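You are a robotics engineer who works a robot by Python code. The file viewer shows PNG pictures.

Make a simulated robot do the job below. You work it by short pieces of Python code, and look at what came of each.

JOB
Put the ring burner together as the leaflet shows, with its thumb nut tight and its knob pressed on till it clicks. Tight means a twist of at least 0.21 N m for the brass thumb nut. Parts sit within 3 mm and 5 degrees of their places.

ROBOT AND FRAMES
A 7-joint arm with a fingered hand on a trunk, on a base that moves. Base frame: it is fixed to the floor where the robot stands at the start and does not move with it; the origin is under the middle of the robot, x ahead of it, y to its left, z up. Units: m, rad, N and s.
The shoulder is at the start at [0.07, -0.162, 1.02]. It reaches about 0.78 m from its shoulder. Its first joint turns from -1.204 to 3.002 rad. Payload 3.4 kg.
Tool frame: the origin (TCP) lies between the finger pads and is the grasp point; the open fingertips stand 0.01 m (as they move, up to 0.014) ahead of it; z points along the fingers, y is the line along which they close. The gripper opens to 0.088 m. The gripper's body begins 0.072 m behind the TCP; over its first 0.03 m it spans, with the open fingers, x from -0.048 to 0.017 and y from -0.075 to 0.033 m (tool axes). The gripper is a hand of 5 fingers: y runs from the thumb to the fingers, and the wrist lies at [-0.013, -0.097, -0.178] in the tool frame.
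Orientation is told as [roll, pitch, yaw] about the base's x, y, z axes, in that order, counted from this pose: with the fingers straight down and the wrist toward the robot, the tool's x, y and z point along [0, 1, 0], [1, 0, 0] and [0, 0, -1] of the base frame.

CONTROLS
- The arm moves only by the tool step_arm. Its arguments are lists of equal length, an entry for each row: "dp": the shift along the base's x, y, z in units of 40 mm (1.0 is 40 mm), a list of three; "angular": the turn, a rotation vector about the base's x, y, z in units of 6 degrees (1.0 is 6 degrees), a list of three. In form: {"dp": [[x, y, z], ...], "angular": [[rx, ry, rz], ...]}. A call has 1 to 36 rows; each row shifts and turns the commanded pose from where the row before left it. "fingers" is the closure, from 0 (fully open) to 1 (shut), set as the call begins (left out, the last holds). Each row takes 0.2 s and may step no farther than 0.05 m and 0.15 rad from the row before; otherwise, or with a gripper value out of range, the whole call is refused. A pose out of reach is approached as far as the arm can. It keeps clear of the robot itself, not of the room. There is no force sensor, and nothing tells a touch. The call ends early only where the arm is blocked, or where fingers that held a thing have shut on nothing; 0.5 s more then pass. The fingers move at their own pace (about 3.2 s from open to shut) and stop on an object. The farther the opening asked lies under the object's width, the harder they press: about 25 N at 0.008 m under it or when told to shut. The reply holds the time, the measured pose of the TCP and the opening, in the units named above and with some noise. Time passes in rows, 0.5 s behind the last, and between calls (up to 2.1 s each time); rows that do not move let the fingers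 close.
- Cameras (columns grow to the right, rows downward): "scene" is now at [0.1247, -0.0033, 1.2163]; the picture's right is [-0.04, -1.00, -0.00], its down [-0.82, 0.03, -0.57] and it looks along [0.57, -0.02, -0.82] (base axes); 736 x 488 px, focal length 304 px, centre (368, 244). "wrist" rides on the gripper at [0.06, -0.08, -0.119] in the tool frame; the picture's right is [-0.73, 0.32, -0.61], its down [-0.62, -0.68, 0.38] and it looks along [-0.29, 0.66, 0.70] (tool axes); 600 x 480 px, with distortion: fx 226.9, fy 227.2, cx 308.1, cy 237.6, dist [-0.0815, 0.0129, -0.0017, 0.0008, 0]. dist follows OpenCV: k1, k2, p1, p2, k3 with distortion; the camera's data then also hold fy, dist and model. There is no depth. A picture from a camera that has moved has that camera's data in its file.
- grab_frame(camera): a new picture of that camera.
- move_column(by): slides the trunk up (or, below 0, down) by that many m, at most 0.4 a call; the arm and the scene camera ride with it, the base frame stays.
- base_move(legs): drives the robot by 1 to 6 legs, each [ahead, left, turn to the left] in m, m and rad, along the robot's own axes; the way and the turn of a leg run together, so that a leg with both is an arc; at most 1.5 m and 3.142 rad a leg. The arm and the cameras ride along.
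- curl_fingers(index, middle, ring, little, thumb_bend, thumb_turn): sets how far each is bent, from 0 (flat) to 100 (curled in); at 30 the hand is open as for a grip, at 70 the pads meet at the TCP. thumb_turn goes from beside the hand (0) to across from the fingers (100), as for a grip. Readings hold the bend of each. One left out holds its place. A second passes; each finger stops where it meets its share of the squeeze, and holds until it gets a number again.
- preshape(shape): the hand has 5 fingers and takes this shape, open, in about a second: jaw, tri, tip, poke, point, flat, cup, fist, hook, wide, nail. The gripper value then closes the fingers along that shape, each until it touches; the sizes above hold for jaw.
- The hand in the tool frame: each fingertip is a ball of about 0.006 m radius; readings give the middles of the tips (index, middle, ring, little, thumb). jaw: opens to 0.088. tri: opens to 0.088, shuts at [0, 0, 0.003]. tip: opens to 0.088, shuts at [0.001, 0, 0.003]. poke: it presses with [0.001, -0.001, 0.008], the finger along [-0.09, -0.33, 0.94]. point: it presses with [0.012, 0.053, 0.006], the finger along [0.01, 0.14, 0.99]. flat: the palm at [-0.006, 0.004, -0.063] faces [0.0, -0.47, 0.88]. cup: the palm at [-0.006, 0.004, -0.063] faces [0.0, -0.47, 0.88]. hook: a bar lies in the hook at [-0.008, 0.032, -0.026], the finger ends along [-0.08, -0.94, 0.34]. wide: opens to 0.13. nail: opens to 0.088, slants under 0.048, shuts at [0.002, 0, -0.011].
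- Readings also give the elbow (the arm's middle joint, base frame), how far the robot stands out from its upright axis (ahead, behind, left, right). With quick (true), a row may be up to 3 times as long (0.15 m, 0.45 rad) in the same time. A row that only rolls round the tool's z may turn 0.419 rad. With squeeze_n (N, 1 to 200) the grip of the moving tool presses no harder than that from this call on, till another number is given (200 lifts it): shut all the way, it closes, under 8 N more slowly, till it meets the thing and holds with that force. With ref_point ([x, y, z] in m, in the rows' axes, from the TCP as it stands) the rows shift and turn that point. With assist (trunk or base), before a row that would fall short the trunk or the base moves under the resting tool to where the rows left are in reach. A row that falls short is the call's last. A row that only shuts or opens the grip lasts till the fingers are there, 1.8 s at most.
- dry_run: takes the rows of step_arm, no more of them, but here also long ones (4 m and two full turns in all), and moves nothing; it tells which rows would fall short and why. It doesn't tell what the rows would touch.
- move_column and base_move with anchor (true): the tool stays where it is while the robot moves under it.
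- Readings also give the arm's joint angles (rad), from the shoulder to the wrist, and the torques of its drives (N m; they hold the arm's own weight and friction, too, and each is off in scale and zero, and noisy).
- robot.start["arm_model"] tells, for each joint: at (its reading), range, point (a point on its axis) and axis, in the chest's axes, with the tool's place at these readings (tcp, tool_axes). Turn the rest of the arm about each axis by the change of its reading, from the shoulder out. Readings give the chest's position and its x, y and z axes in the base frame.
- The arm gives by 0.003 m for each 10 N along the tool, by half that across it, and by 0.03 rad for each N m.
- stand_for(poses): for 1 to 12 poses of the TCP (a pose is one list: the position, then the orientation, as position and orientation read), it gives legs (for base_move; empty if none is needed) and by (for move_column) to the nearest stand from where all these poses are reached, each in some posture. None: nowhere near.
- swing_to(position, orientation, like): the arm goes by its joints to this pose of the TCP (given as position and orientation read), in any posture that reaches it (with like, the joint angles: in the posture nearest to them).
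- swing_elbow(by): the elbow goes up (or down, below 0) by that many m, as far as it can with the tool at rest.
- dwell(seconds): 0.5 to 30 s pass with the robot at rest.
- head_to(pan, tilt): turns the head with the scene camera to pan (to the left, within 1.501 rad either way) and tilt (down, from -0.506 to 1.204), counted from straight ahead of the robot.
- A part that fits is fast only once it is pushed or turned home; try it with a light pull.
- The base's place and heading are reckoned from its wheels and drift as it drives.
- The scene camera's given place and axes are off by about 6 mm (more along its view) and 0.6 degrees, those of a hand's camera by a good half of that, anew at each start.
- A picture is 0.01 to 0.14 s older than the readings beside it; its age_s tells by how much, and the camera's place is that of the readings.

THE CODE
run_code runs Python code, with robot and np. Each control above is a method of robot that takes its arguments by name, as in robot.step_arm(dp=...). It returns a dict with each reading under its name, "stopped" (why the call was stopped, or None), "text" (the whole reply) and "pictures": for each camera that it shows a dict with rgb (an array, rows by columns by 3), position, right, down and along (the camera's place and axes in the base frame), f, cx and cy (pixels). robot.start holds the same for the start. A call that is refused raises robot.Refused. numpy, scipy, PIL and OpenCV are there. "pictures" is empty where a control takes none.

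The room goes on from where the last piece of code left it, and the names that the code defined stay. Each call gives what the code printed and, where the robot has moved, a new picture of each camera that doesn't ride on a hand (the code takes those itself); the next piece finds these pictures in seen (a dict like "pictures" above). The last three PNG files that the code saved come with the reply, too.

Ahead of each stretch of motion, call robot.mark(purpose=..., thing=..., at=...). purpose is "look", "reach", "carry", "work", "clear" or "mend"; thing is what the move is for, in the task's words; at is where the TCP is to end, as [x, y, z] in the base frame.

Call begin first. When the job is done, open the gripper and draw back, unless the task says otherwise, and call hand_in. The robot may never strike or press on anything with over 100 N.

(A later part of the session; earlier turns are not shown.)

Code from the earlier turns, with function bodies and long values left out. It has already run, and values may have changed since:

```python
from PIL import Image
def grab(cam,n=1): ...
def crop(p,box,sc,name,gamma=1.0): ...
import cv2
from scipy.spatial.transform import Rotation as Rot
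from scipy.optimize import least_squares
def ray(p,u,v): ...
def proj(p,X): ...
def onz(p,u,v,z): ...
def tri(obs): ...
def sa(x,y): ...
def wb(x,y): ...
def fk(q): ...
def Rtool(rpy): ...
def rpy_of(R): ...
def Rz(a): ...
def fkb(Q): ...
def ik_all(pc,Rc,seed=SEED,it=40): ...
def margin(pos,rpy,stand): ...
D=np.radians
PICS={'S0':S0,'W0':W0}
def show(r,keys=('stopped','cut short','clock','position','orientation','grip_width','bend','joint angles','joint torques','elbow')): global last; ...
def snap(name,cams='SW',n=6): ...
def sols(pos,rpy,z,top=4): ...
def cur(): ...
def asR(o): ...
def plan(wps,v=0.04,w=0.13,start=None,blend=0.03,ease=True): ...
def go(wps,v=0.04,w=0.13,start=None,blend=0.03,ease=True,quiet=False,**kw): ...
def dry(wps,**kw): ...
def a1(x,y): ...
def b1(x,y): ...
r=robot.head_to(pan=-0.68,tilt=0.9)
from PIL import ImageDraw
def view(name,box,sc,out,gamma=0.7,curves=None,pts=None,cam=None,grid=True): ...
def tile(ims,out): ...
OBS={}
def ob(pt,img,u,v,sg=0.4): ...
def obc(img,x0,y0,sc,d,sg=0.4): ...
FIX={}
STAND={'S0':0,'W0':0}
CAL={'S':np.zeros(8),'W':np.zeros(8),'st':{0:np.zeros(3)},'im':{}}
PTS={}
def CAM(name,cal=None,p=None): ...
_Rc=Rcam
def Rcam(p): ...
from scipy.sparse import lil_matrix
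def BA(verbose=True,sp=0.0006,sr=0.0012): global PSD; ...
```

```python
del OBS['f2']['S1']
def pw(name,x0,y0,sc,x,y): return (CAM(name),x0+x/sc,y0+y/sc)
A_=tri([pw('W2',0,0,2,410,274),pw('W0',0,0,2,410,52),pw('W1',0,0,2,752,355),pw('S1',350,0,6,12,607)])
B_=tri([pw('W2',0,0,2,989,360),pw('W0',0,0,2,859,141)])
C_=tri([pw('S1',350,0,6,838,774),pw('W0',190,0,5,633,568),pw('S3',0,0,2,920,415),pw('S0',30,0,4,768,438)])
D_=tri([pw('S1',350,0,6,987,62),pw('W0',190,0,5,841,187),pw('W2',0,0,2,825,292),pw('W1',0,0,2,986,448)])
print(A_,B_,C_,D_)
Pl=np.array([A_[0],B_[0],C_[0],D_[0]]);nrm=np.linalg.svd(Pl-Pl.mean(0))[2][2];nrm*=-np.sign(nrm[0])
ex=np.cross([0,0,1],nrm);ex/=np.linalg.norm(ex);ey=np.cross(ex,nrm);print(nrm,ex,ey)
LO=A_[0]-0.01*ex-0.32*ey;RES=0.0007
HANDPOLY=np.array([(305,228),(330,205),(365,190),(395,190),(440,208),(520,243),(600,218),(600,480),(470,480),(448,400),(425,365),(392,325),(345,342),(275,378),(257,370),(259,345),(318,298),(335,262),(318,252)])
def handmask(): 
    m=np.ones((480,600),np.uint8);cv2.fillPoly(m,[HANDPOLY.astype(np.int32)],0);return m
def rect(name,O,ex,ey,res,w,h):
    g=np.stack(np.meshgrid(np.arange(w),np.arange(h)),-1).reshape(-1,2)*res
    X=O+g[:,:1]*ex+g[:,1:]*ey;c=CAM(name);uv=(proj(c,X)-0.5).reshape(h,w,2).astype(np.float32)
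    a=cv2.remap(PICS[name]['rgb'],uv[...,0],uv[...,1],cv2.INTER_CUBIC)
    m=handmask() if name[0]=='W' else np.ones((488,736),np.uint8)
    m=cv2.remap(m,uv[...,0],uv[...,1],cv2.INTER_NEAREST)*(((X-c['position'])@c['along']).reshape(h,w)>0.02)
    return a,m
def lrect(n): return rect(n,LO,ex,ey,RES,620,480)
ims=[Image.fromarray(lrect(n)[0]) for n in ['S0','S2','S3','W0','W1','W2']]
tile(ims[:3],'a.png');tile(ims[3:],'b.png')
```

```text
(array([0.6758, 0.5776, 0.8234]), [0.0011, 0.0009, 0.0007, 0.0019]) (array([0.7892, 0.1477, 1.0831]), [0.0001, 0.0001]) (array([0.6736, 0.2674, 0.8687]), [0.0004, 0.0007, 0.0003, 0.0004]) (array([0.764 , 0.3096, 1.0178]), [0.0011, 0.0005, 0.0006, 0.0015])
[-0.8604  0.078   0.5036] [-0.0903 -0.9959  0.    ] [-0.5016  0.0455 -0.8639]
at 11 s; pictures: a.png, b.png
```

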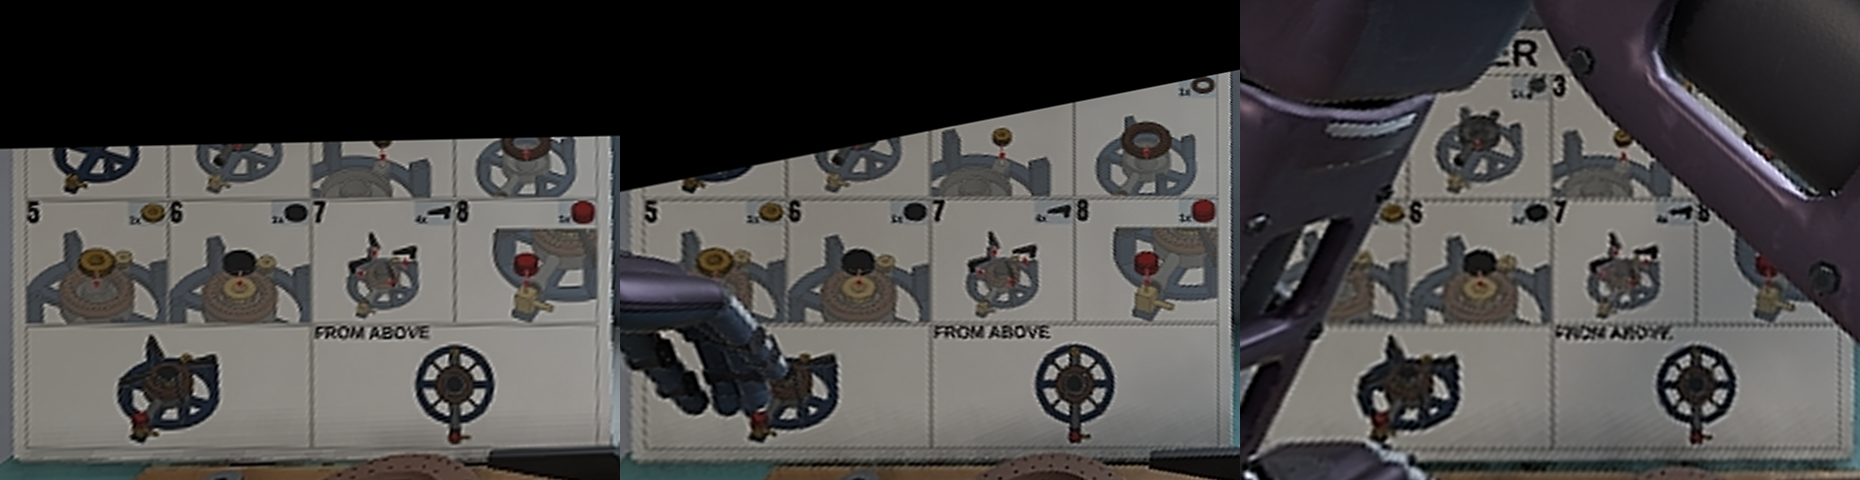

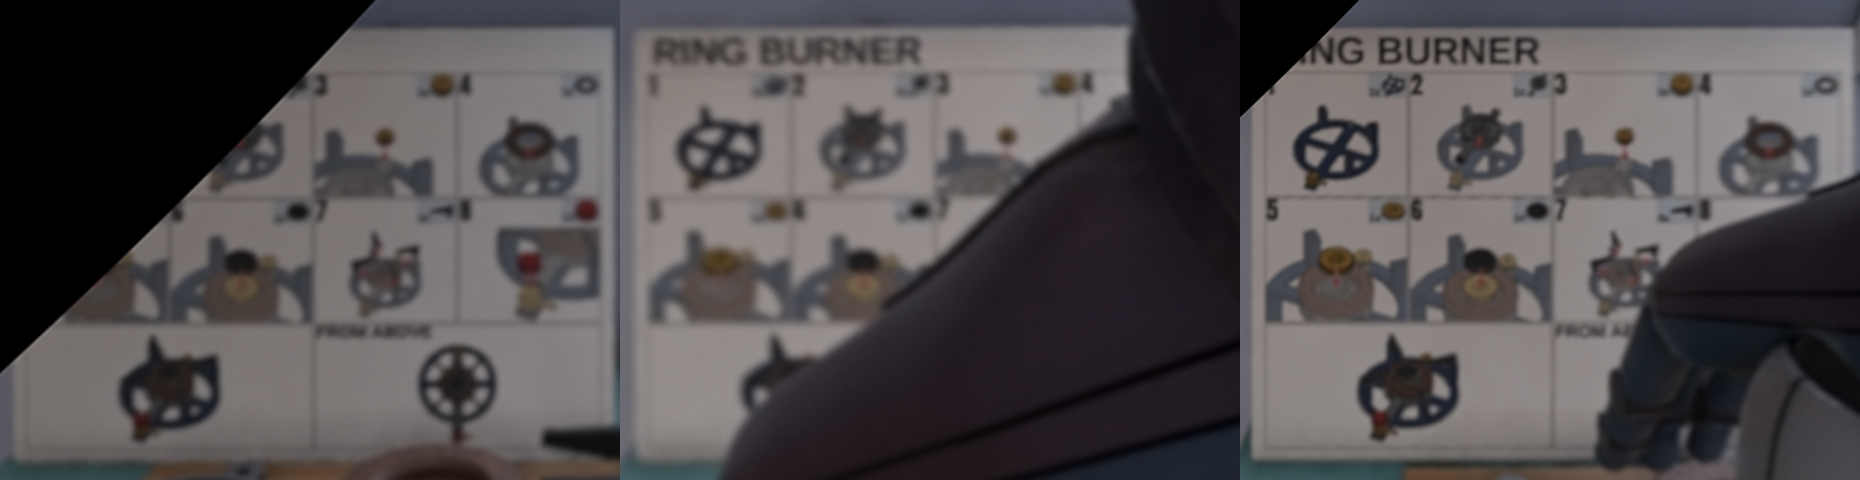

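```python
def gray(a,sg): return cv2.GaussianBlur(cv2.cvtColor(a,cv2.COLOR_RGB2GRAY).astype(np.float32),(0,0),sg)
refS=gray(lrect('S0')[0],3.2);refW=gray(lrect('W2')[0],2.0)
LP={}
for i,(x,y,hw,hh,ref) in enumerate([(455,385,48,48,refS),(168,388,58,55,refS),(383,272,48,48,refS),(240,272,50,46,refS),(96,272,50,46,refS),(535,272,50,48,refS),(160,205,34,26,refS),(305,205,34,26,refS),(448,205,34,26,refS),(370,330,66,18,refS),
   (96,148,50,46,refW),(240,148,50,46,refW),(380,158,50,36,refW),(528,155,56,42,refW),(160,65,40,34,refW),(295,65,40,34,refW),(448,85,30,22,refW),(580,85,24,22,refW)]):
    LP['_L%d'%i]=(x,y,hw,hh,ref[y-hh:y+hh+1,x-hw:x+hw+1].copy())
def peak(c):
    j,i=np.unravel_index(c.argmax(),c.shape)
    if min(i,j)==0 or j==c.shape[0]-1 or i==c.shape[1]-1: return None
    g=np.array([(c[j,i+1]-c[j,i-1])/2,(c[j+1,i]-c[j-1,i])/2]);xy=(c[j+1,i+1]+c[j-1,i-1]-c[j+1,i-1]-c[j-1,i+1])/4
    H=np.array([[c[j,i+1]+c[j,i-1]-2*c[j,i],xy],[xy,c[j+1,i]+c[j-1,i]-2*c[j,i]]]);d=-np.linalg.solve(H,g)
    return i+d[0],j+d[1],c[j,i]
def leaf(name,M=12,thr=0.93):
    a,m=lrect(name);g=gray(a,3.0 if name[0]=='S' else 1.8);got=[]
    for k,(x,y,hw,hh,T) in LP.items():
        OBS.get(k,{}).pop(name,None)
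        if m[y-hh-3:y+hh+4,x-hw-3:x+hw+4].min()==0: continue
        pk=peak(cv2.matchTemplate(g[y-hh-M:y+hh+M+1,x-hw-M:x+hw+M+1],T,cv2.TM_CCOEFF_NORMED))
        if pk is None or pk[2]<thr: continue
        uv=proj(CAM(name),LO+RES*((x+pk[0]-M)*ex+(y+pk[1]-M)*ey))[0];ob(k,name,*uv,0.15);got.append((k[2:],round(float(pk[2]),2)))
    print(name,got)
for n in ['S0','S1','S2','S3','S4','W0','W1','W2','W3']: leaf(n)
for k in OBS:
    if 'S1' in OBS[k] and k[0]!='_': pass
BA()
def tips(rd): return np.array(rd['position'])+np.array(rd['fingertips'])@Rtool(rd['orientation']).T
def ball(c,X,r=0.006,n=24):
    d=X-c['position'];d/=np.linalg.norm(d);a=np.cross(d,[0.1,0.2,1]);a/=np.linalg.norm(a);b=np.cross(d,a);t=np.linspace(0,2*np.pi,n,endpoint=False)[:,None]
    return X+r*(np.cos(t)*a+np.sin(t)*b)
def vt(n,box,sc): return view(n,box,sc,None,curves=[ball(CAM(n),X) for X in tips(PICS[n]['rd'])])
tile([vt('S1',(70,230,210,420),5),vt('S2',(310,70,410,140),8)],'a.png')
vt('W2',(240,200,380,390),6).save('b.png')
```

```text
S0 [('0', 1.0), ('1', 1.0), ('2', 1.0), ('3', 1.0), ('4', 1.0), ('5', 1.0), ('6', 1.0), ('7', 1.0), ('8', 1.0), ('9', 1.0)]
S1 [('0', 1.0), ('1', 1.0), ('2', 1.0), ('3', 1.0), ('4', 1.0), ('5', 0.99), ('6', 1.0), ('7', 1.0), ('8', 1.0), ('9', 0.99)]
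S2 [('0', 0.99), ('2', 1.0), ('3', 1.0), ('5', 1.0), ('6', 0.99), ('7', 1.0), ('8', 1.0), ('9', 0.99), ('13', 0.93)]
S3 [('0', 0.99), ('1', 0.99), ('2', 0.98), ('3', 1.0), ('7', 0.99), ('9', 0.95), ('11', 0.99)]
S4 [('1', 1.0), ('4', 1.0), ('6', 0.99)]
W0 [('0', 0.98), ('1', 0.99), ('2', 0.99), ('3', 1.0), ('5', 1.0), ('7', 1.0), ('8', 0.99), ('9', 0.99), ('12', 1.0), ('13', 0.94), ('16', 1.0), ('17', 1.0)]
W1 [('4', 0.99), ('6', 0.99), ('10', 0.98), ('11', 0.99), ('14', 0.94), ('15', 0.97)]
W2 [('1', 1.0), ('3', 1.0), ('4', 1.0), ('6', 0.99), ('7', 0.99), ('10', 1.0), ('11', 1.0), ('12', 1.0), ('14', 1.0), ('15', 1.0), ('16', 1.0), ('17', 1.0)]
W3 [('1', 0.99), ('3', 1.0), ('4', 1.0), ('6', 0.99), ('7', 0.99), ('10', 1.0), ('11', 1.0), ('12', 1.0), ('14', 0.99), ('15', 0.99), ('16', 1.0), ('17', 1.0)]
S [ 0.0002  0.0072 -0.0052 -0.0096  0.0022 -0.0005  0.0519 -0.1751] [0.0014 0.0019 0.0026 0.0018 0.0021 0.0027]
W [-0.0001 -0.0017 -0.002   0.0031 -0.001   0.003  -0.0991  0.3126] [0.002  0.0018 0.0025 0.0025 0.002  0.0023]
st {0: array([0.0021, 0.0026, 0.0096])} rms 0.34 prior rms 0.48
crown [0.459  0.3222 0.8498] [0.0019 0.0017 0.0032]
hub [0.5196 0.4153 0.8696] [0.0019 0.0018 0.003 ]
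tab [0.6198 0.406  0.8371] [0.0021 0.002  0.0031]
cap [0.4385 0.2604 0.8428] [0.0015 0.0015 0.003 ]
bFR [0.3439 0.1415 0.8288] [0.0014 0.0014 0.0031]
nut [0.3934 0.3464 0.8472] [0.0016 0.0016 0.0029]
bFL [0.3764 0.4967 0.8289] [0.0019 0.0019 0.0031]
tFL [0.3581 0.6186 0.8188] [0.0025 0.0031 0.0036]
f1 [0.3443 0.7896 0.0147] [0.0061 0.011  0.0249]
f2 [-0.0435  0.8174  0.039 ] [0.005  0.0176 0.0413]
cab [0.4477 1.1707 0.7314] [0.0053 0.0101 0.0064]
at 11 s; pictures: a.png, b.png
```

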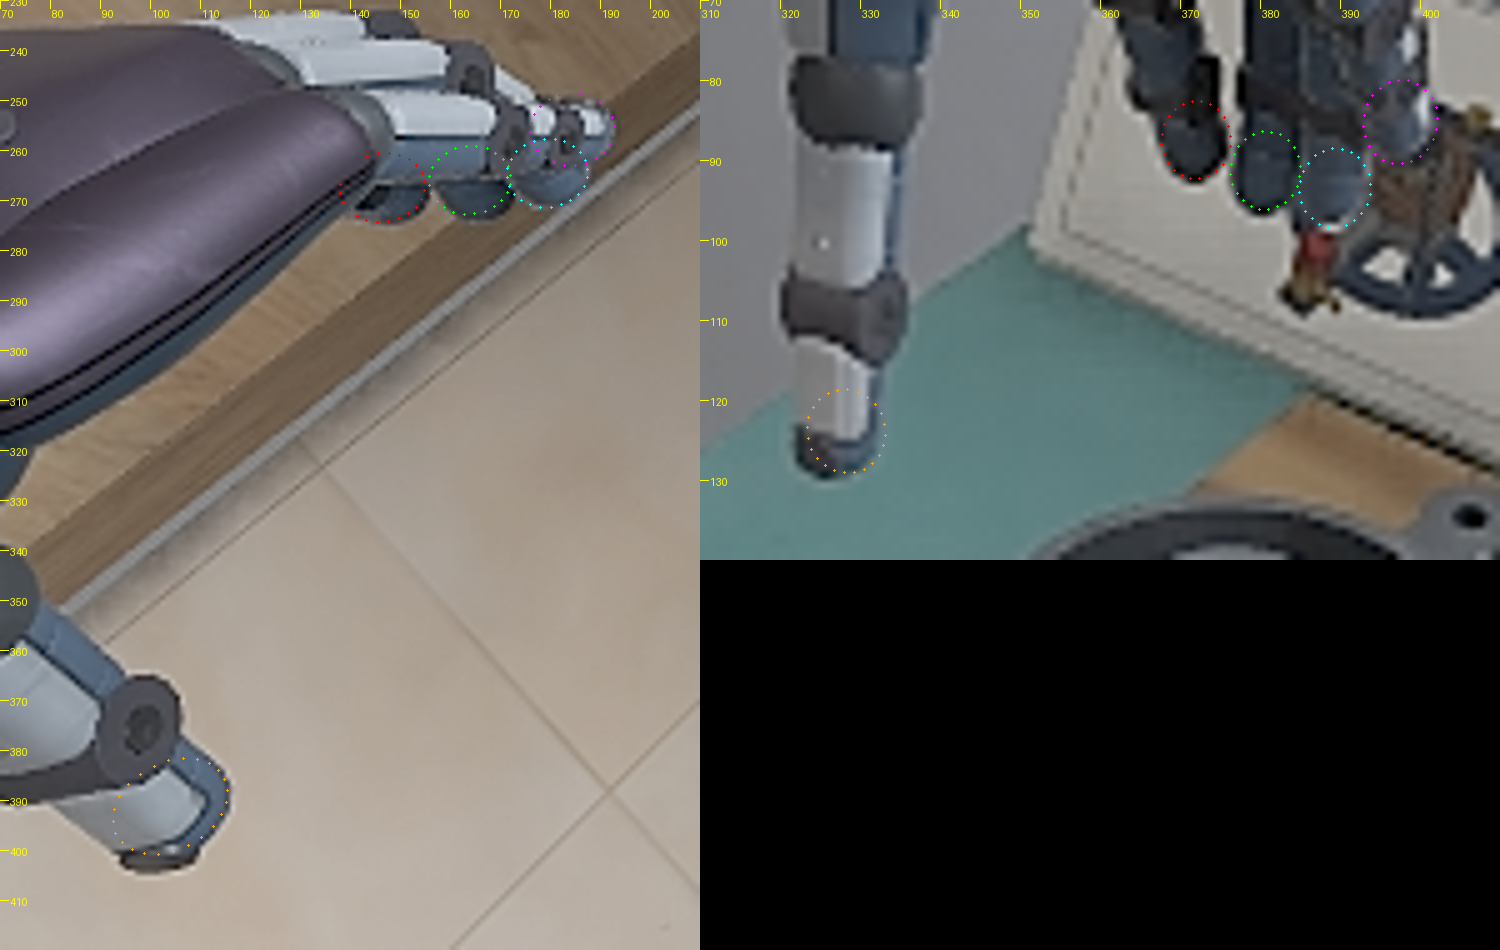

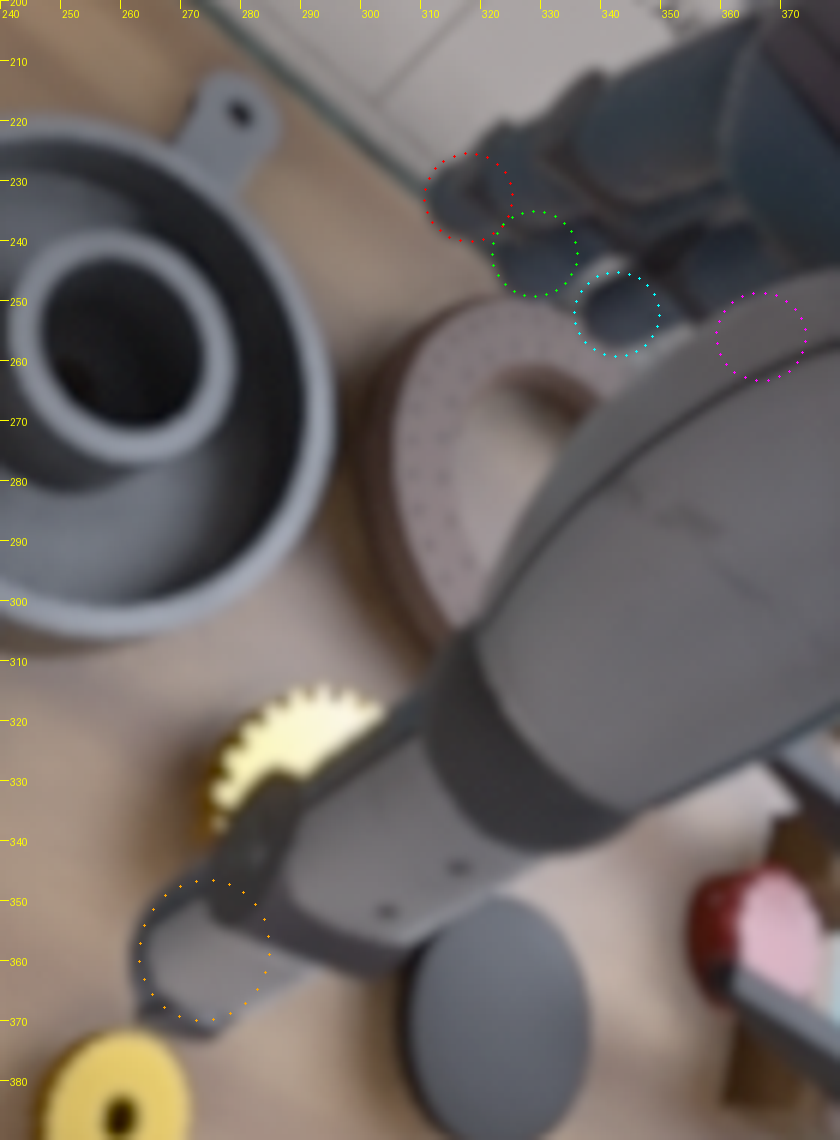

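```python
def addtips(n,offs,sg=0.8):
    T=tips(PICS[n]['rd'])
    for j,o in offs.items():
        k='_t%s_%d'%(n,j);FIX[k]=T[j];ob(k,n,*(proj(CAM(n),T[j])[0]+o),sg)
addtips('S1',{0:(.5,.3),1:(.5,1),2:(.2,1),4:(.3,0)},1.0)
addtips('S2',{0:(-.2,.3),1:(0,.6),2:(-.2,-.3),4:(-.6,.2)},0.7)
addtips('W2',{0:(.2,-.3),1:(.5,.8),2:(.7,-.7),4:(-.8,0)},1.0)
BA()
from scipy.ndimage import map_coordinates,gaussian_filter
def circ(c,r,a0=0,a1=360,n=48,R=None):
    t=D(np.linspace(a0,a1,n,endpoint=(a1-a0<360)));X=r*np.c_[np.cos(t),np.sin(t),0*t]
    return np.array(c)+(X if R is None else X@R.T)
def seg(a,b,n=10,m=0.1): return np.array(a)+np.linspace(m,1-m,n)[:,None]*(np.array(b,float)-a)
def edges(name,uv,nr,rng_):
    p=PICS[name]
    if '_f' not in p: p['_f']=gaussian_filter(p['rgb'].astype(float),(0.5,0.5,0))
    ts=np.arange(-rng_-0.5,rng_+0.51,0.125);P=uv[:,None]+ts[None,:,None]*nr[:,None]-0.5
    I=np.stack([map_coordinates(p['_f'][...,c],[P[...,1],P[...,0]],order=3,mode='nearest') for c in range(3)],-1)
    g=np.linalg.norm(I[:,8:]-I[:,:-8],axis=-1);t=ts[4:-4]
    lm=np.zeros_like(g,bool);lm[:,1:-1]=(g[:,1:-1]>=g[:,2:])&(g[:,1:-1]>=g[:,:-2])
    sc=g*lm*np.exp(-0.5*(t/(rng_*0.8))**2);i=sc.argmax(1);st=(g*lm)[np.arange(len(i)),i]
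    H,W=p['rgb'].shape[:2];ok=(st>5)&(uv[:,0]>2)&(uv[:,0]<W-2)&(uv[:,1]>2)&(uv[:,1]<H-2)
    m=p.get('mask',handmask() if name[0]=='W' else None)
    if m is not None: ok&=m[np.clip(uv[:,1].astype(int),0,H-1),np.clip(uv[:,0].astype(int),0,W-1)]>0
    return uv+t[i][:,None]*nr,ok
def efit(model,par,free,names,ranges=(3,2,1.5,1.2),prior=None,pr=True):
    par=dict(par);cams={n:CAM(n) for n in names};x=np.array([par[k] for k in free],float);x00=x.copy()
    def mk(x): q=dict(par);q.update(zip(free,x));return q
    for rg in ranges:
        T={}
        for n in names:
            uvs=[proj(cams[n],c) for c in model(mk(x),cams[n],n)]
            tg=np.concatenate([np.gradient(u,axis=0) for u in uvs]);nr=np.c_[tg[:,1],-tg[:,0]];nr/=np.linalg.norm(nr,axis=1)[:,None]+1e-12
            e,ok=edges(n,np.concatenate(uvs),nr,rg);T[n]=(e,nr,ok)
        def f(x):
            q=mk(x);o=[(((proj(cams[n],np.concatenate(model(q,cams[n],n)))-T[n][0])*T[n][1]).sum(1))[T[n][2]] for n in names]
            o.append(np.array([(x[i]-x00[i])/(prior or {}).get(k,0.05)*0.4 for i,k in enumerate(free)]))
            return np.concatenate(o)
        so=least_squares(f,x,loss='cauchy',f_scale=0.4,x_scale=1e-3);x=so.x
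    sd=0.5*np.sqrt(np.diag(np.linalg.pinv(so.jac.T@so.jac)))
    if pr: print({k:'%.4f(%.1f)'%(v,1e3*e) for k,v,e in zip(free,x,sd)},'n',len(so.fun),'mad',np.median(np.abs(so.fun)).round(2))
    return mk(x)
def azto(c,X): d=np.array(c['position'])[:2]-np.array(X)[:2];return np.degrees(np.arctan2(d[1],d[0]))
def m_body(q,c,n):
    C=np.array([q['x'],q['y'],0]);z=lambda h:C+[0,0,h];a=azto(c,C)
    return [circ(z(q['zh']),q['ro']),circ(z(q['zh']),q['ri']),circ(z(q['zr']),q['Ro'],n=80),circ(z(q['zr']),q['Ri'],n=80),circ(z(q['zb']),q['Ro'],a-10,a+60,20),circ(z(q['zf']),q['ro'],a-50,a+50,15)]
body=dict(x=PTS['hub'][0],y=PTS['hub'][1],zh=PTS['hub'][2],ro=.023,ri=.018,zr=.862,Ro=.053,Ri=.049,zb=.829,zf=.84)
body=efit(m_body,body,list(body),['S0','S1','S3','S4','W0','W2'])
def vm(n,model,q,pad=12,size=600,**kw):
    c=CAM(n);cv=model(q,c,n);uv=proj(c,np.concatenate(cv));lo=np.floor(uv.min(0)-pad).astype(int);hi=np.ceil(uv.max(0)+pad).astype(int)
    return view(n,(int(lo[0]),int(lo[1]),int(hi[0]),int(hi[1])),max(1,int(size/(hi-lo).max())),None,curves=cv,**kw)
tile([vm(n,m_body,body) for n in ['S1','S4','W2']],'a.png')
```

```text
S [ 0.0004  0.0068 -0.0054 -0.0101  0.002  -0.0001  0.0679 -0.1947] [0.0009 0.0008 0.0007 0.0015 0.0016 0.0016]
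W [-0.0001 -0.0017 -0.0019  0.003  -0.0011  0.0032 -0.1208  0.3452] [0.0007 0.0007 0.0007 0.0019 0.0018 0.0017]
st {0: array([0.002 , 0.0027, 0.0095])} rms 0.35 prior rms 0.48
crown [0.4591 0.3222 0.8498] [0.0011 0.0007 0.0014]
hub [0.5197 0.4153 0.8697] [0.0007 0.0005 0.0008]
tab [0.6199 0.406  0.8371] [0.001  0.0007 0.001 ]
cap [0.4386 0.2604 0.8428] [0.0006 0.0005 0.0008]
bFR [0.3439 0.1415 0.8288] [0.0008 0.0007 0.0013]
nut [0.3935 0.3465 0.8473] [0.0005 0.0005 0.0008]
bFL [0.3764 0.4968 0.829 ] [0.0007 0.0008 0.0013]
tFL [0.3583 0.6188 0.8189] [0.0015 0.0022 0.0022]
f1 [0.3435 0.7887 0.0174] [0.0056 0.0106 0.0244]
f2 [-0.0432  0.8156  0.0442] [0.0042 0.0172 0.0403]
cab [0.4478 1.1705 0.7317] [0.0043 0.0096 0.0057]
{'x': '0.5198(0.1)', 'y': '0.4149(0.1)', 'zh': '0.8700(0.1)', 'ro': '0.0251(0.1)', 'ri': '0.0194(0.1)', 'zr': '0.8599(0.1)', 'Ro': '0.0523(0.1)', 'Ri': '0.0523(0.1)', 'zb': '0.8248(0.3)', 'zf': '0.8408(0.3)'} n 1735 mad 0.18
at 11 s; pictures: a.png
```

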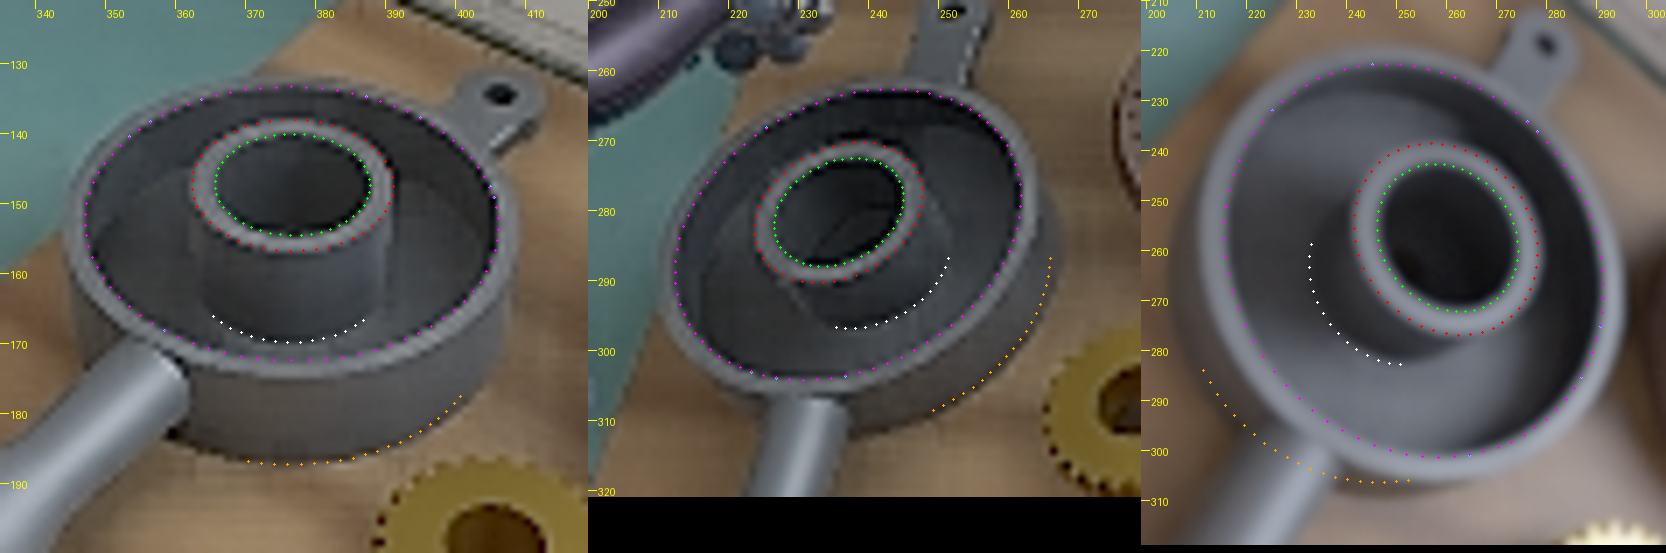

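```python
body.update(Ro=0.058,zb=0.829);body=efit(m_body,body,list(body),['S0','S1','S3','S4','W0','W2'],ranges=(1.5,1.2,1))
d=PTS['tab'][:2]-[body['x'],body['y']];print('tab',np.linalg.norm(d),np.degrees(np.arctan2(d[1],d[0])))
c0=CAM('S0')
for n,(x,y),z in [('L',(140,440),.829),('R',(855,470),.829),('pin base',(495,432),.829),('stud base',(506,262),.829),('NL base corner',(233,600),.829),('NR base corner',(748,632),.829),('FL base',(292,322),.829),('FR base',(706,335),.829)]:
    print(n,onz(c0,310+x/6,60+y/6,z))
for z in (.875,.885):
  print([onz(c0,310+x/6,60+y/6,z) for x,y in [(287,138),(740,156),(238,417),(765,443)]])
view('S0',(325,70,460,210),9,'a.png',0.6)
view('S2',(585,140,700,330),6,'b.png',0.6)
```

```text
{'x': '0.5199(0.1)', 'y': '0.4149(0.1)', 'zh': '0.8699(0.1)', 'ro': '0.0251(0.1)', 'ri': '0.0194(0.1)', 'zr': '0.8599(0.1)', 'Ro': '0.0578(0.1)', 'Ri': '0.0523(0.1)', 'zb': '0.8303(0.2)', 'zf': '0.8407(0.2)'} n 1705 mad 0.13
tab 0.10045381984304927 -5.076463422410974
L [0.6515 0.0529 0.829 ]
R [ 0.6284 -0.1863  0.829 ]
pin base [ 0.6523 -0.0676  0.829 ]
stud base [ 0.7529 -0.0795  0.829 ]
NL base corner [0.5704 0.0212 0.829 ]
NR base corner [ 0.5509 -0.1384  0.829 ]
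FL base [0.7176 0.0004 0.829 ]
FR base [ 0.7053 -0.1473  0.829 ]
[array([0.7555, 0.0005, 0.875 ]), array([ 0.7393, -0.1564,  0.875 ]), array([0.5985, 0.0175, 0.875 ]), array([ 0.5813, -0.1397,  0.875 ])]
[array([0.7369, 0.0005, 0.885 ]), array([ 0.7211, -0.1518,  0.885 ]), array([0.5845, 0.017 , 0.885 ]), array([ 0.5678, -0.1356,  0.885 ])]
at 11 s; pictures: a.png, b.png
```

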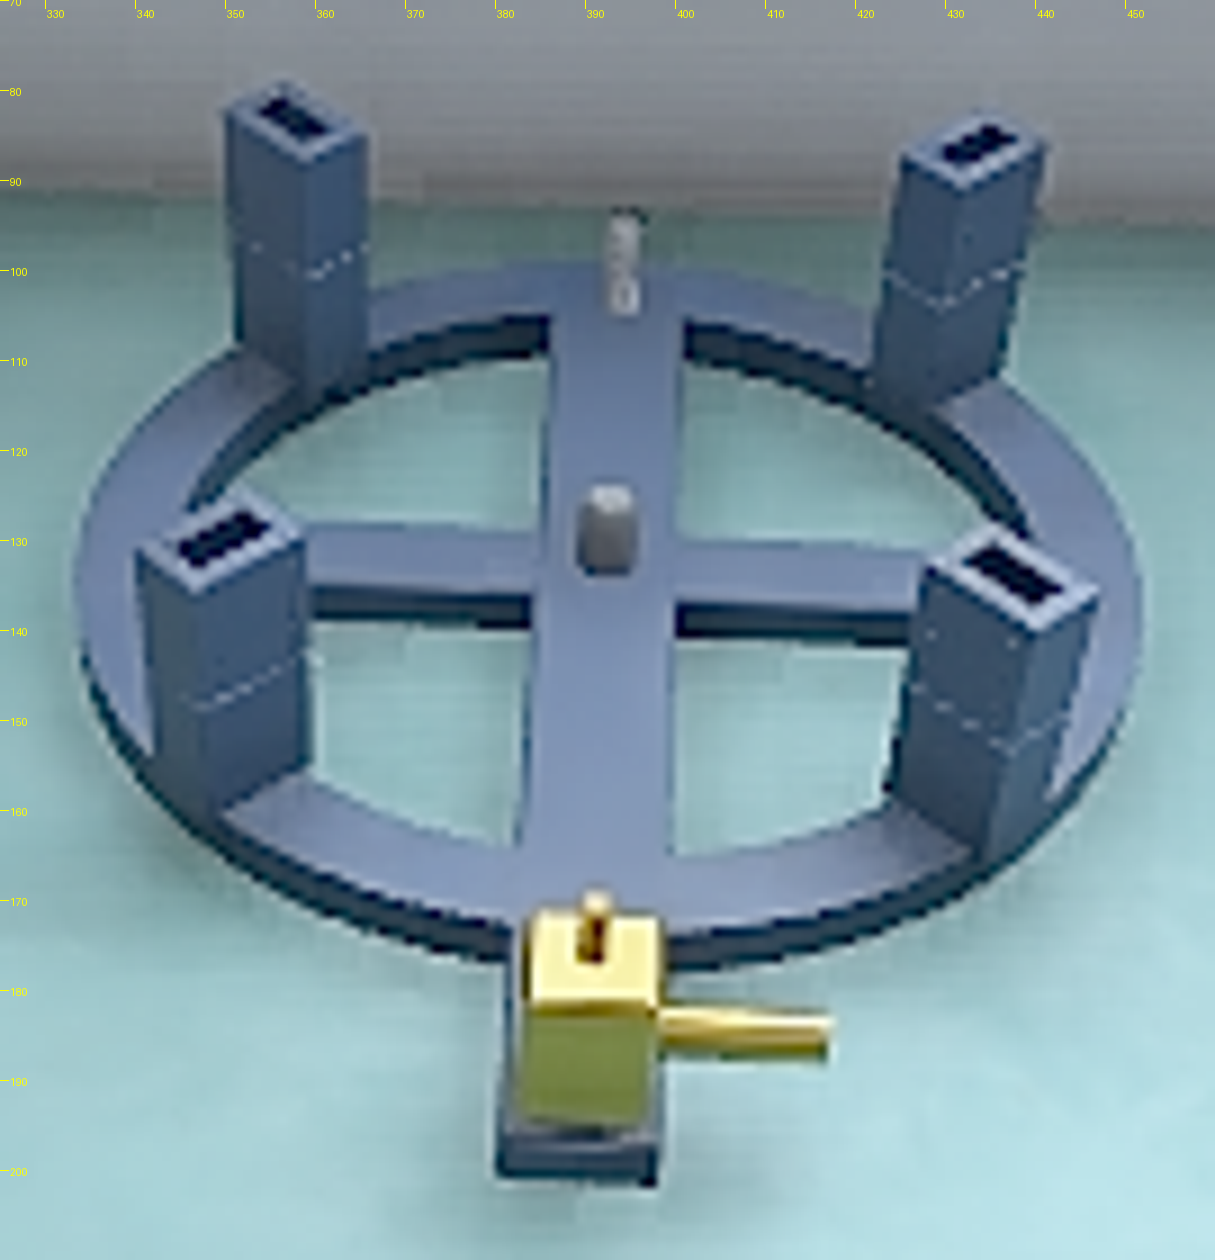

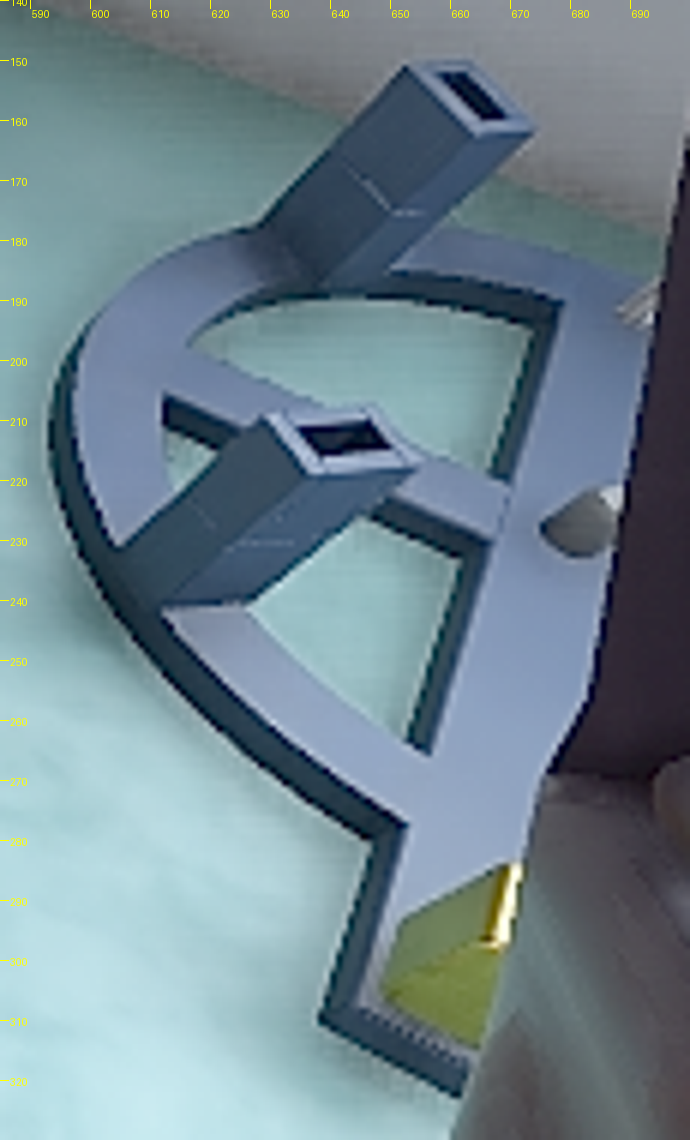

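```python
obc('S0',325,70,9,{'sFL':(294,120),'sFR':(978,146),'sNL':(222,538),'sNR':(1013,574)},0.3)
obc('S2',585,140,6,{'sFL':(471,97),'sNL':(342,438)},0.3)
BA(False);print(PTS['sFL'],PTS['sNL'])
def fw(q,X): return np.array(X,float)@Rz(q['a']).T+[q['x'],q['y'],0]
def rectc(c,a,hl,hw,n=6):
    P=np.array([[hl,hw,0],[-hl,hw,0],[-hl,-hw,0],[hl,-hw,0]])@Rz(a).T+c
    return [seg(P[i],P[(i+1)%4],n,0.2) for i in range(4)]
def cyl(c,C,r,z0,z1,n=6):
    a=D(azto(c,C));o=r*np.array([-np.sin(a),np.cos(a),0]);C=np.array([C[0],C[1],0])
    return [seg(C+s_*o+[0,0,z0],C+s_*o+[0,0,z1],n) for s_ in(1,-1)]
def m_frame(q,c,n):
    o=[]
    for a0,a1 in [(10,30),(60,120),(150,168),(192,210),(240,300),(330,350)]: o.append(fw(q,circ([0,0,q['z0']],q['Ro'],a0,a1,(a1-a0)//3)))
    for a0,a1 in [(12,34),(56,80),(146,168),(192,214),(280,304),(326,348)]: o.append(fw(q,circ([0,0,q['z0']],q['Ri'],a0,a1,8)))
    for s_ in(1,-1):
        for t in(1,-1):
            o.append(fw(q,seg([t*.012,s_*q['hw'],q['z0']],[t*.092,s_*q['hw'],q['z0']],14)))
            o.append(fw(q,seg([s_*q['hx'],t*.016,q['z0']],[s_*q['hx'],t*.065,q['z0']],10)))
    for k in range(4):
        a=D(45+90*k);C=[q['rp']*np.cos(a),q['rp']*np.sin(a),q['zp']]
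        o+=[fw(q,e) for e in rectc(C,a,q['sl'],q['sw'])+rectc(C,a,q['pl'],q['pw'])]
    o+=cyl(c,fw(q,[0,0,0]),q['rpin'],q['z0'],q['z0']+0.010)+cyl(c,fw(q,[q['L'],0,0]),q['rst'],q['z0'],q['z0']+0.022)
    return o
fr=dict(x=.6523,y=-.0676,a=D(-6.2),z0=.829,Ro=.12,Ri=.096,hw=.015,hx=.011,rp=.107,zp=.887,sl=.009,sw=.0045,pl=.0135,pw=.009,rpin=.006,rst=.004,L=.1005)
m=np.ones((488,736),np.uint8);cv2.fillPoly(m,[np.array([(700,150),(685,225),(680,257),(672,268),(658,330),(736,330),(736,150)],np.int32)],0);PICS['S2']['mask']=m
fr=efit(m_frame,fr,['x','y','a','z0','Ro','Ri','hw','hx','rp','zp'],['S0','S2'],ranges=(2,1.5))
fr=efit(m_frame,fr,list(fr),['S0','S2'],ranges=(1.2,1),prior={'L':0.001})
tile([vm(n,m_frame,fr,size=900) for n in ['S0','S2']],'a.png')
def height(c,u,v,XY):
    o,d=ray(c,u,v);t=np.dot(np.array(XY[:2])-o[:2],d[:2])/np.dot(d[:2],d[:2]);return o+t*d
c0=CAM('S0');print('pin top',height(c0,325+610/9,70+494/9,fw(fr,[0,0,0])),'stud top',height(c0,325+626/9,70+218/9,fw(fr,[.1,0,0])))
for x,y in [(520,1122),(648,1124)]: print('valve base',(onz(c0,325+x/9,70+y/9,fr['z0'])-[fr['x'],fr['y'],0])@Rz(fr['a']))
print('mouth',tri([pw('S1',300,115,9,239,781),pw('W0',100,40,4,250,252),pw('S4',150,190,6,422,932)]))
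```

```text
S [ 0.0004  0.0068 -0.0054 -0.0102  0.002  -0.0001  0.0707 -0.197 ] [0.0009 0.0008 0.0007 0.0015 0.0016 0.0016]
W [-0.0001 -0.0017 -0.0019  0.003  -0.0011  0.0032 -0.1193  0.3456] [0.0007 0.0007 0.0007 0.0019 0.0018 0.0017]
st {0: array([0.002 , 0.0027, 0.0095])} rms 0.35 prior rms 0.48
[0.7302 0.0008 0.8879] [0.5801 0.0168 0.8875]
{'x': '0.6450(0.5)', 'y': '-0.0665(0.2)', 'a': '-0.1052(1.1)', 'z0': '0.8335(0.4)', 'Ro': '0.1193(0.2)', 'Ri': '0.0971(0.2)', 'hw': '0.0156(0.2)', 'hx': '0.0117(0.4)', 'rp': '0.1071(0.2)', 'zp': '0.8892(0.3)'} n 640 mad 0.18
{'x': '0.6453(0.5)', 'y': '-0.0666(0.1)', 'a': '-0.1052(1.0)', 'z0': '0.8333(0.3)', 'Ro': '0.1192(0.2)', 'Ri': '0.0971(0.2)', 'hw': '0.0155(0.2)', 'hx': '0.0118(0.4)', 'rp': '0.1073(0.1)', 'zp': '0.8891(0.3)', 'sl': '0.0095(0.2)', 'sw': '0.0044(0.2)', 'pl': '0.0142(0.2)', 'pw': '0.0093(0.2)', 'rpin': '0.0070(0.2)', 'rst': '0.0037(0.5)', 'L': '0.1009(1.3)'} n 643 mad 0.13
pin top [ 0.6454 -0.0662  0.8502] stud top [ 0.7447 -0.0774  0.8555]
valve base [-0.1713  0.0116  0.8333]
valve base [-0.17   -0.0126  0.8333]
mouth (array([0.3865, 0.4277, 0.8467]), [0.0001, 0.0002, 0.0003])
at 11 s; pictures: a.png
```

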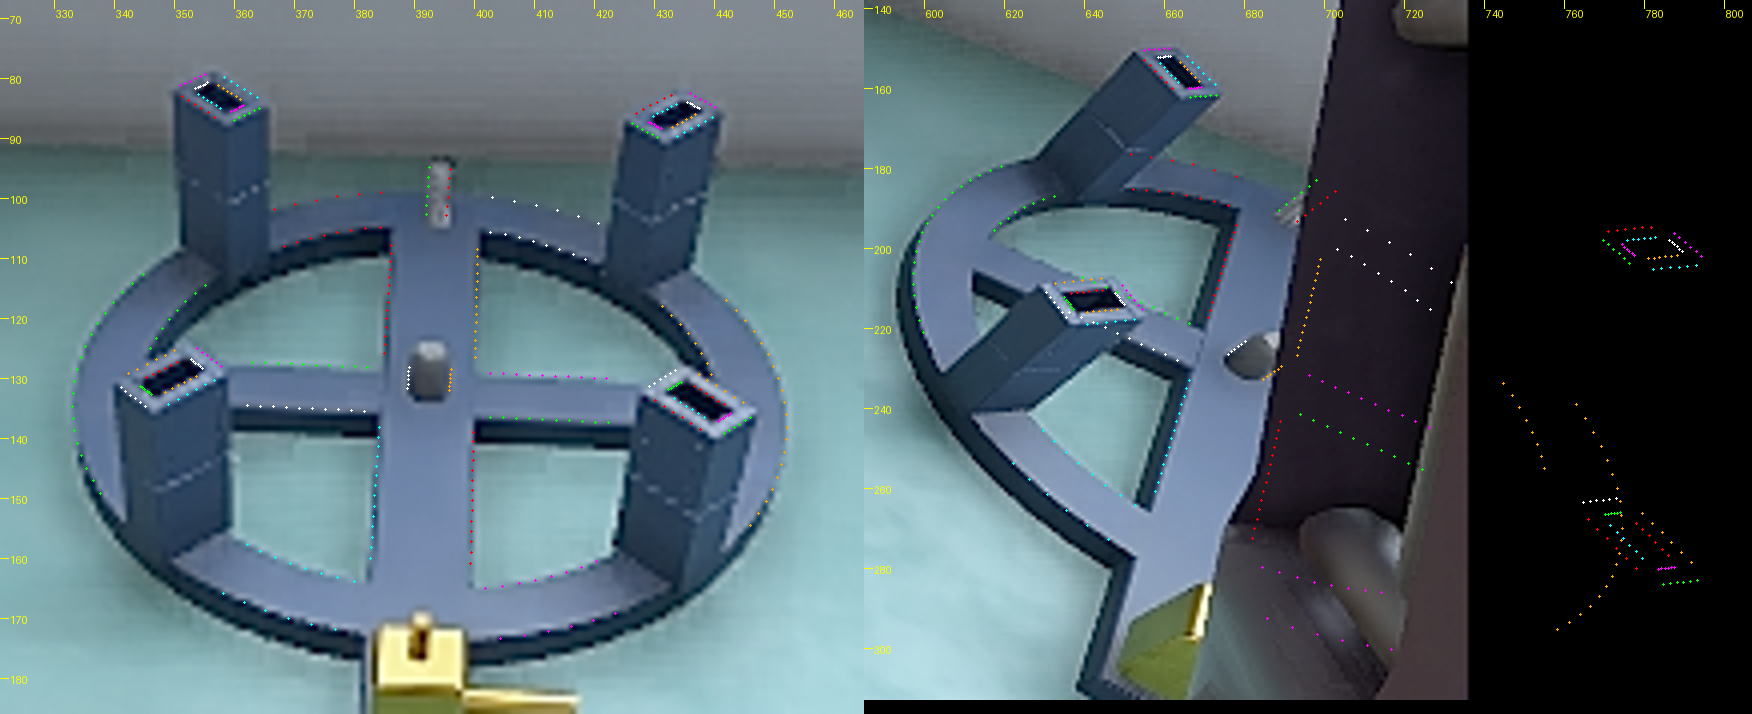

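```python
gb=np.array([body['x'],body['y'],0.862])+asR(-5.3)@[0.0045,0.0005,0]
robot.mark(purpose='reach',thing='burner body',at=gb.round(4).tolist())
rr=dry([(gb+[0,0,.035],-5.3),(gb,None)])
if 'every row' in rr['text']:
    r=go([(gb+[0,0,.035],-5.3)],v=0.025,fingers=0.27);print(last['fingertips'])
    snap('5');leaf('W5');leaf('S5')
    view('W5',(150,130,450,450),4,'a.png',curves=m_body(body,CAM('W5'),'')+[ball(CAM('W5'),X) for X in tips(last)])
```

```text
6 every row is in reach
fingertips at the last pose, as now bent (base frame): [[0.57, 0.419, 0.861], [0.569, 0.405, 0.86], [0.568, 0.391, 0.863], [0.565, 0.379, 0.879], [0.471, 0.424, 0.862]]
  clock 13.3
  position [0.5215, 0.4198, 0.8967]
  orientation [-0.002, 0.001, -0.093]
  grip_width 0.0631
  bend [41.0, 41.0, 41.0, 41.0, 42.0, 99.0]
  joint angles [1.648, 0.063, -2.332, 1.422, 1.162, -1.192, 2.29]
  joint torques [12.38, -0.46, 2.58, -1.01, -0.34, -0.25, -0.04]
  elbow [0.4497, 0.2163, 1.2455]
  joints allow a turn about the tool's z of [0.873, -1.396]
[[0.0048, 0.0379, 0.0032], [-0.0084, 0.0376, 0.003], [-0.0228, 0.0386, 0.0001], [-0.0357, 0.0399, -0.0118], [0.0003, -0.0388, 0.002]]
W5 [('1', 0.99), ('3', 1.0), ('6', 0.99), ('7', 0.99), ('8', 0.99), ('11', 1.0), ('12', 1.0), ('13', 0.95), ('15', 0.99), ('16', 1.0), ('17', 0.99)]
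S5 [('10', 0.98), ('14', 0.99)]
at 13 s; pictures: scene, a.png
```

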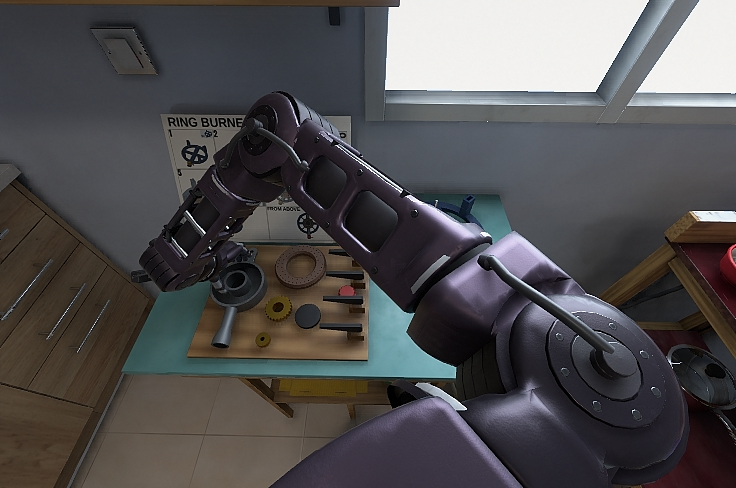

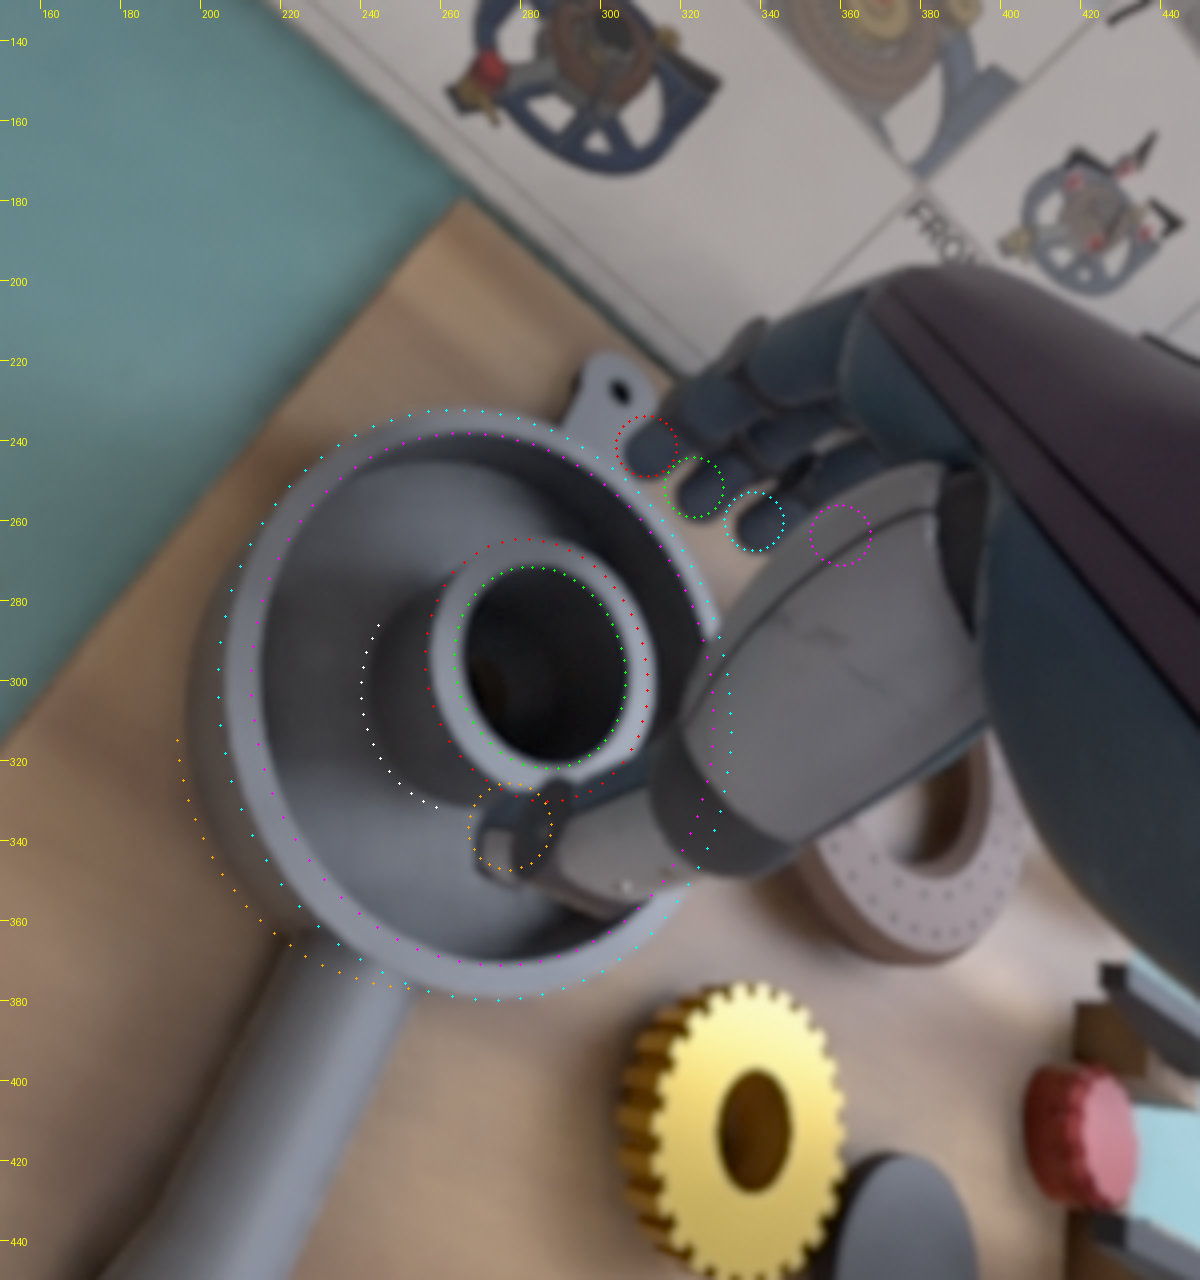

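```python
def cobs(pt,name,r,X=None,a0=0,a1=360,sg=0.25,ranges=(3,2,1.5)):
    X=PTS[pt] if X is None else X;rs=np.atleast_1d(r)
    par=dict(x=X[0],y=X[1],**{'r%d'%i:v for i,v in enumerate(rs)})
    q=efit(lambda q,c,n:[circ([q['x'],q['y'],X[2]],q['r%d'%i],a0,a1) for i in range(len(rs))],par,list(par),[name],ranges=ranges,prior={'r0':.001,'r1':.001},pr=False)
    ob(pt,name,*proj(CAM(name),[q['x'],q['y'],X[2]])[0],sg);print(pt,name,np.array(list(q.values())))
for n in ['S0','S1','S3','S4','W0','W2','W5']: cobs('hub',n,[.0194,.0251],ranges=(3,2,1.5) if n=='W5' else (1.2,1))
obc('W5',150,130,4,{'tab':(620,391),'crown':(755,1130)},0.3)
addtips('W5',{0:(0.8,0.6),1:(1.3,1.2),2:(1.3,0.2),4:(0.3,0.6)},1.0)
BA()
body=efit(m_body,body,list(body),['S1','S3','S4','W2','W5'],ranges=(1.5,1.2,1))
print(CAL['im']['W5'],CAL['im']['W2'],CAL['im']['W3'])
```

```text
hub S0 [0.5204 0.4152 0.0197 0.0249]
hub S1 [0.5199 0.415  0.0197 0.025 ]
hub S3 [0.5196 0.415  0.0197 0.0249]
hub S4 [0.5202 0.4151 0.0197 0.0249]
hub W0 [0.5202 0.4147 0.0186 0.0256]
hub W2 [0.5203 0.4147 0.0191 0.0254]
hub W5 [0.5212 0.4137 0.0194 0.0254]
S [ 0.0004  0.007  -0.0057 -0.0095  0.0025  0.0002 -0.0341 -0.1465] [0.0009 0.0008 0.0007 0.0014 0.0014 0.0015]
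W [-0.0006 -0.0018 -0.002   0.0035  0.0002  0.0038 -0.0741  0.4196] [0.0006 0.0006 0.0006 0.0018 0.0017 0.0016]
st {0: array([0.0017, 0.0025, 0.0089])} rms 0.34 prior rms 0.52
crown [0.4599 0.3222 0.8492] [0.0004 0.0004 0.0006]
hub [0.5207 0.4148 0.8698] [0.0004 0.0004 0.0006]
tab [0.6211 0.4059 0.8369] [0.0007 0.0005 0.0008]
cap [0.4392 0.2603 0.8424] [0.0005 0.0005 0.0007]
bFR [0.3444 0.1412 0.8281] [0.0007 0.0007 0.0012]
nut [0.394  0.3465 0.8469] [0.0004 0.0004 0.0007]
bFL [0.377  0.4969 0.8289] [0.0007 0.0007 0.0013]
tFL [0.3591 0.6194 0.8183] [0.0015 0.0022 0.0022]
f1 [0.3456 0.7908 0.0129] [0.0056 0.0105 0.0243]
f2 [-0.0428  0.8189  0.0372] [0.0041 0.0171 0.0401]
cab [0.4494 1.1723 0.7311] [0.0042 0.0095 0.0057]
sFL [ 0.7316 -0.0002  0.8876] [0.0028 0.0011 0.0017]
sNL [0.5809 0.016  0.8872] [0.0019 0.0009 0.0015]
{'x': '0.5206(0.1)', 'y': '0.4148(0.0)', 'zh': '0.8699(0.1)', 'ro': '0.0252(0.1)', 'ri': '0.0194(0.1)', 'zr': '0.8597(0.1)', 'Ro': '0.0579(0.1)', 'Ri': '0.0525(0.1)', 'zb': '0.8302(0.3)', 'zf': '0.8406(0.3)'} n 1364 mad 0.13
[-0.0004  0.0007  0.     -0.0014 -0.0002  0.0005] [ 0.0004 -0.0008  0.0002 -0.0012 -0.0008 -0.0001] [ 0.0001  0.0002 -0.0003  0.002   0.0002 -0.0004]
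at 13 s; pictures: none, as the robot has not moved
```

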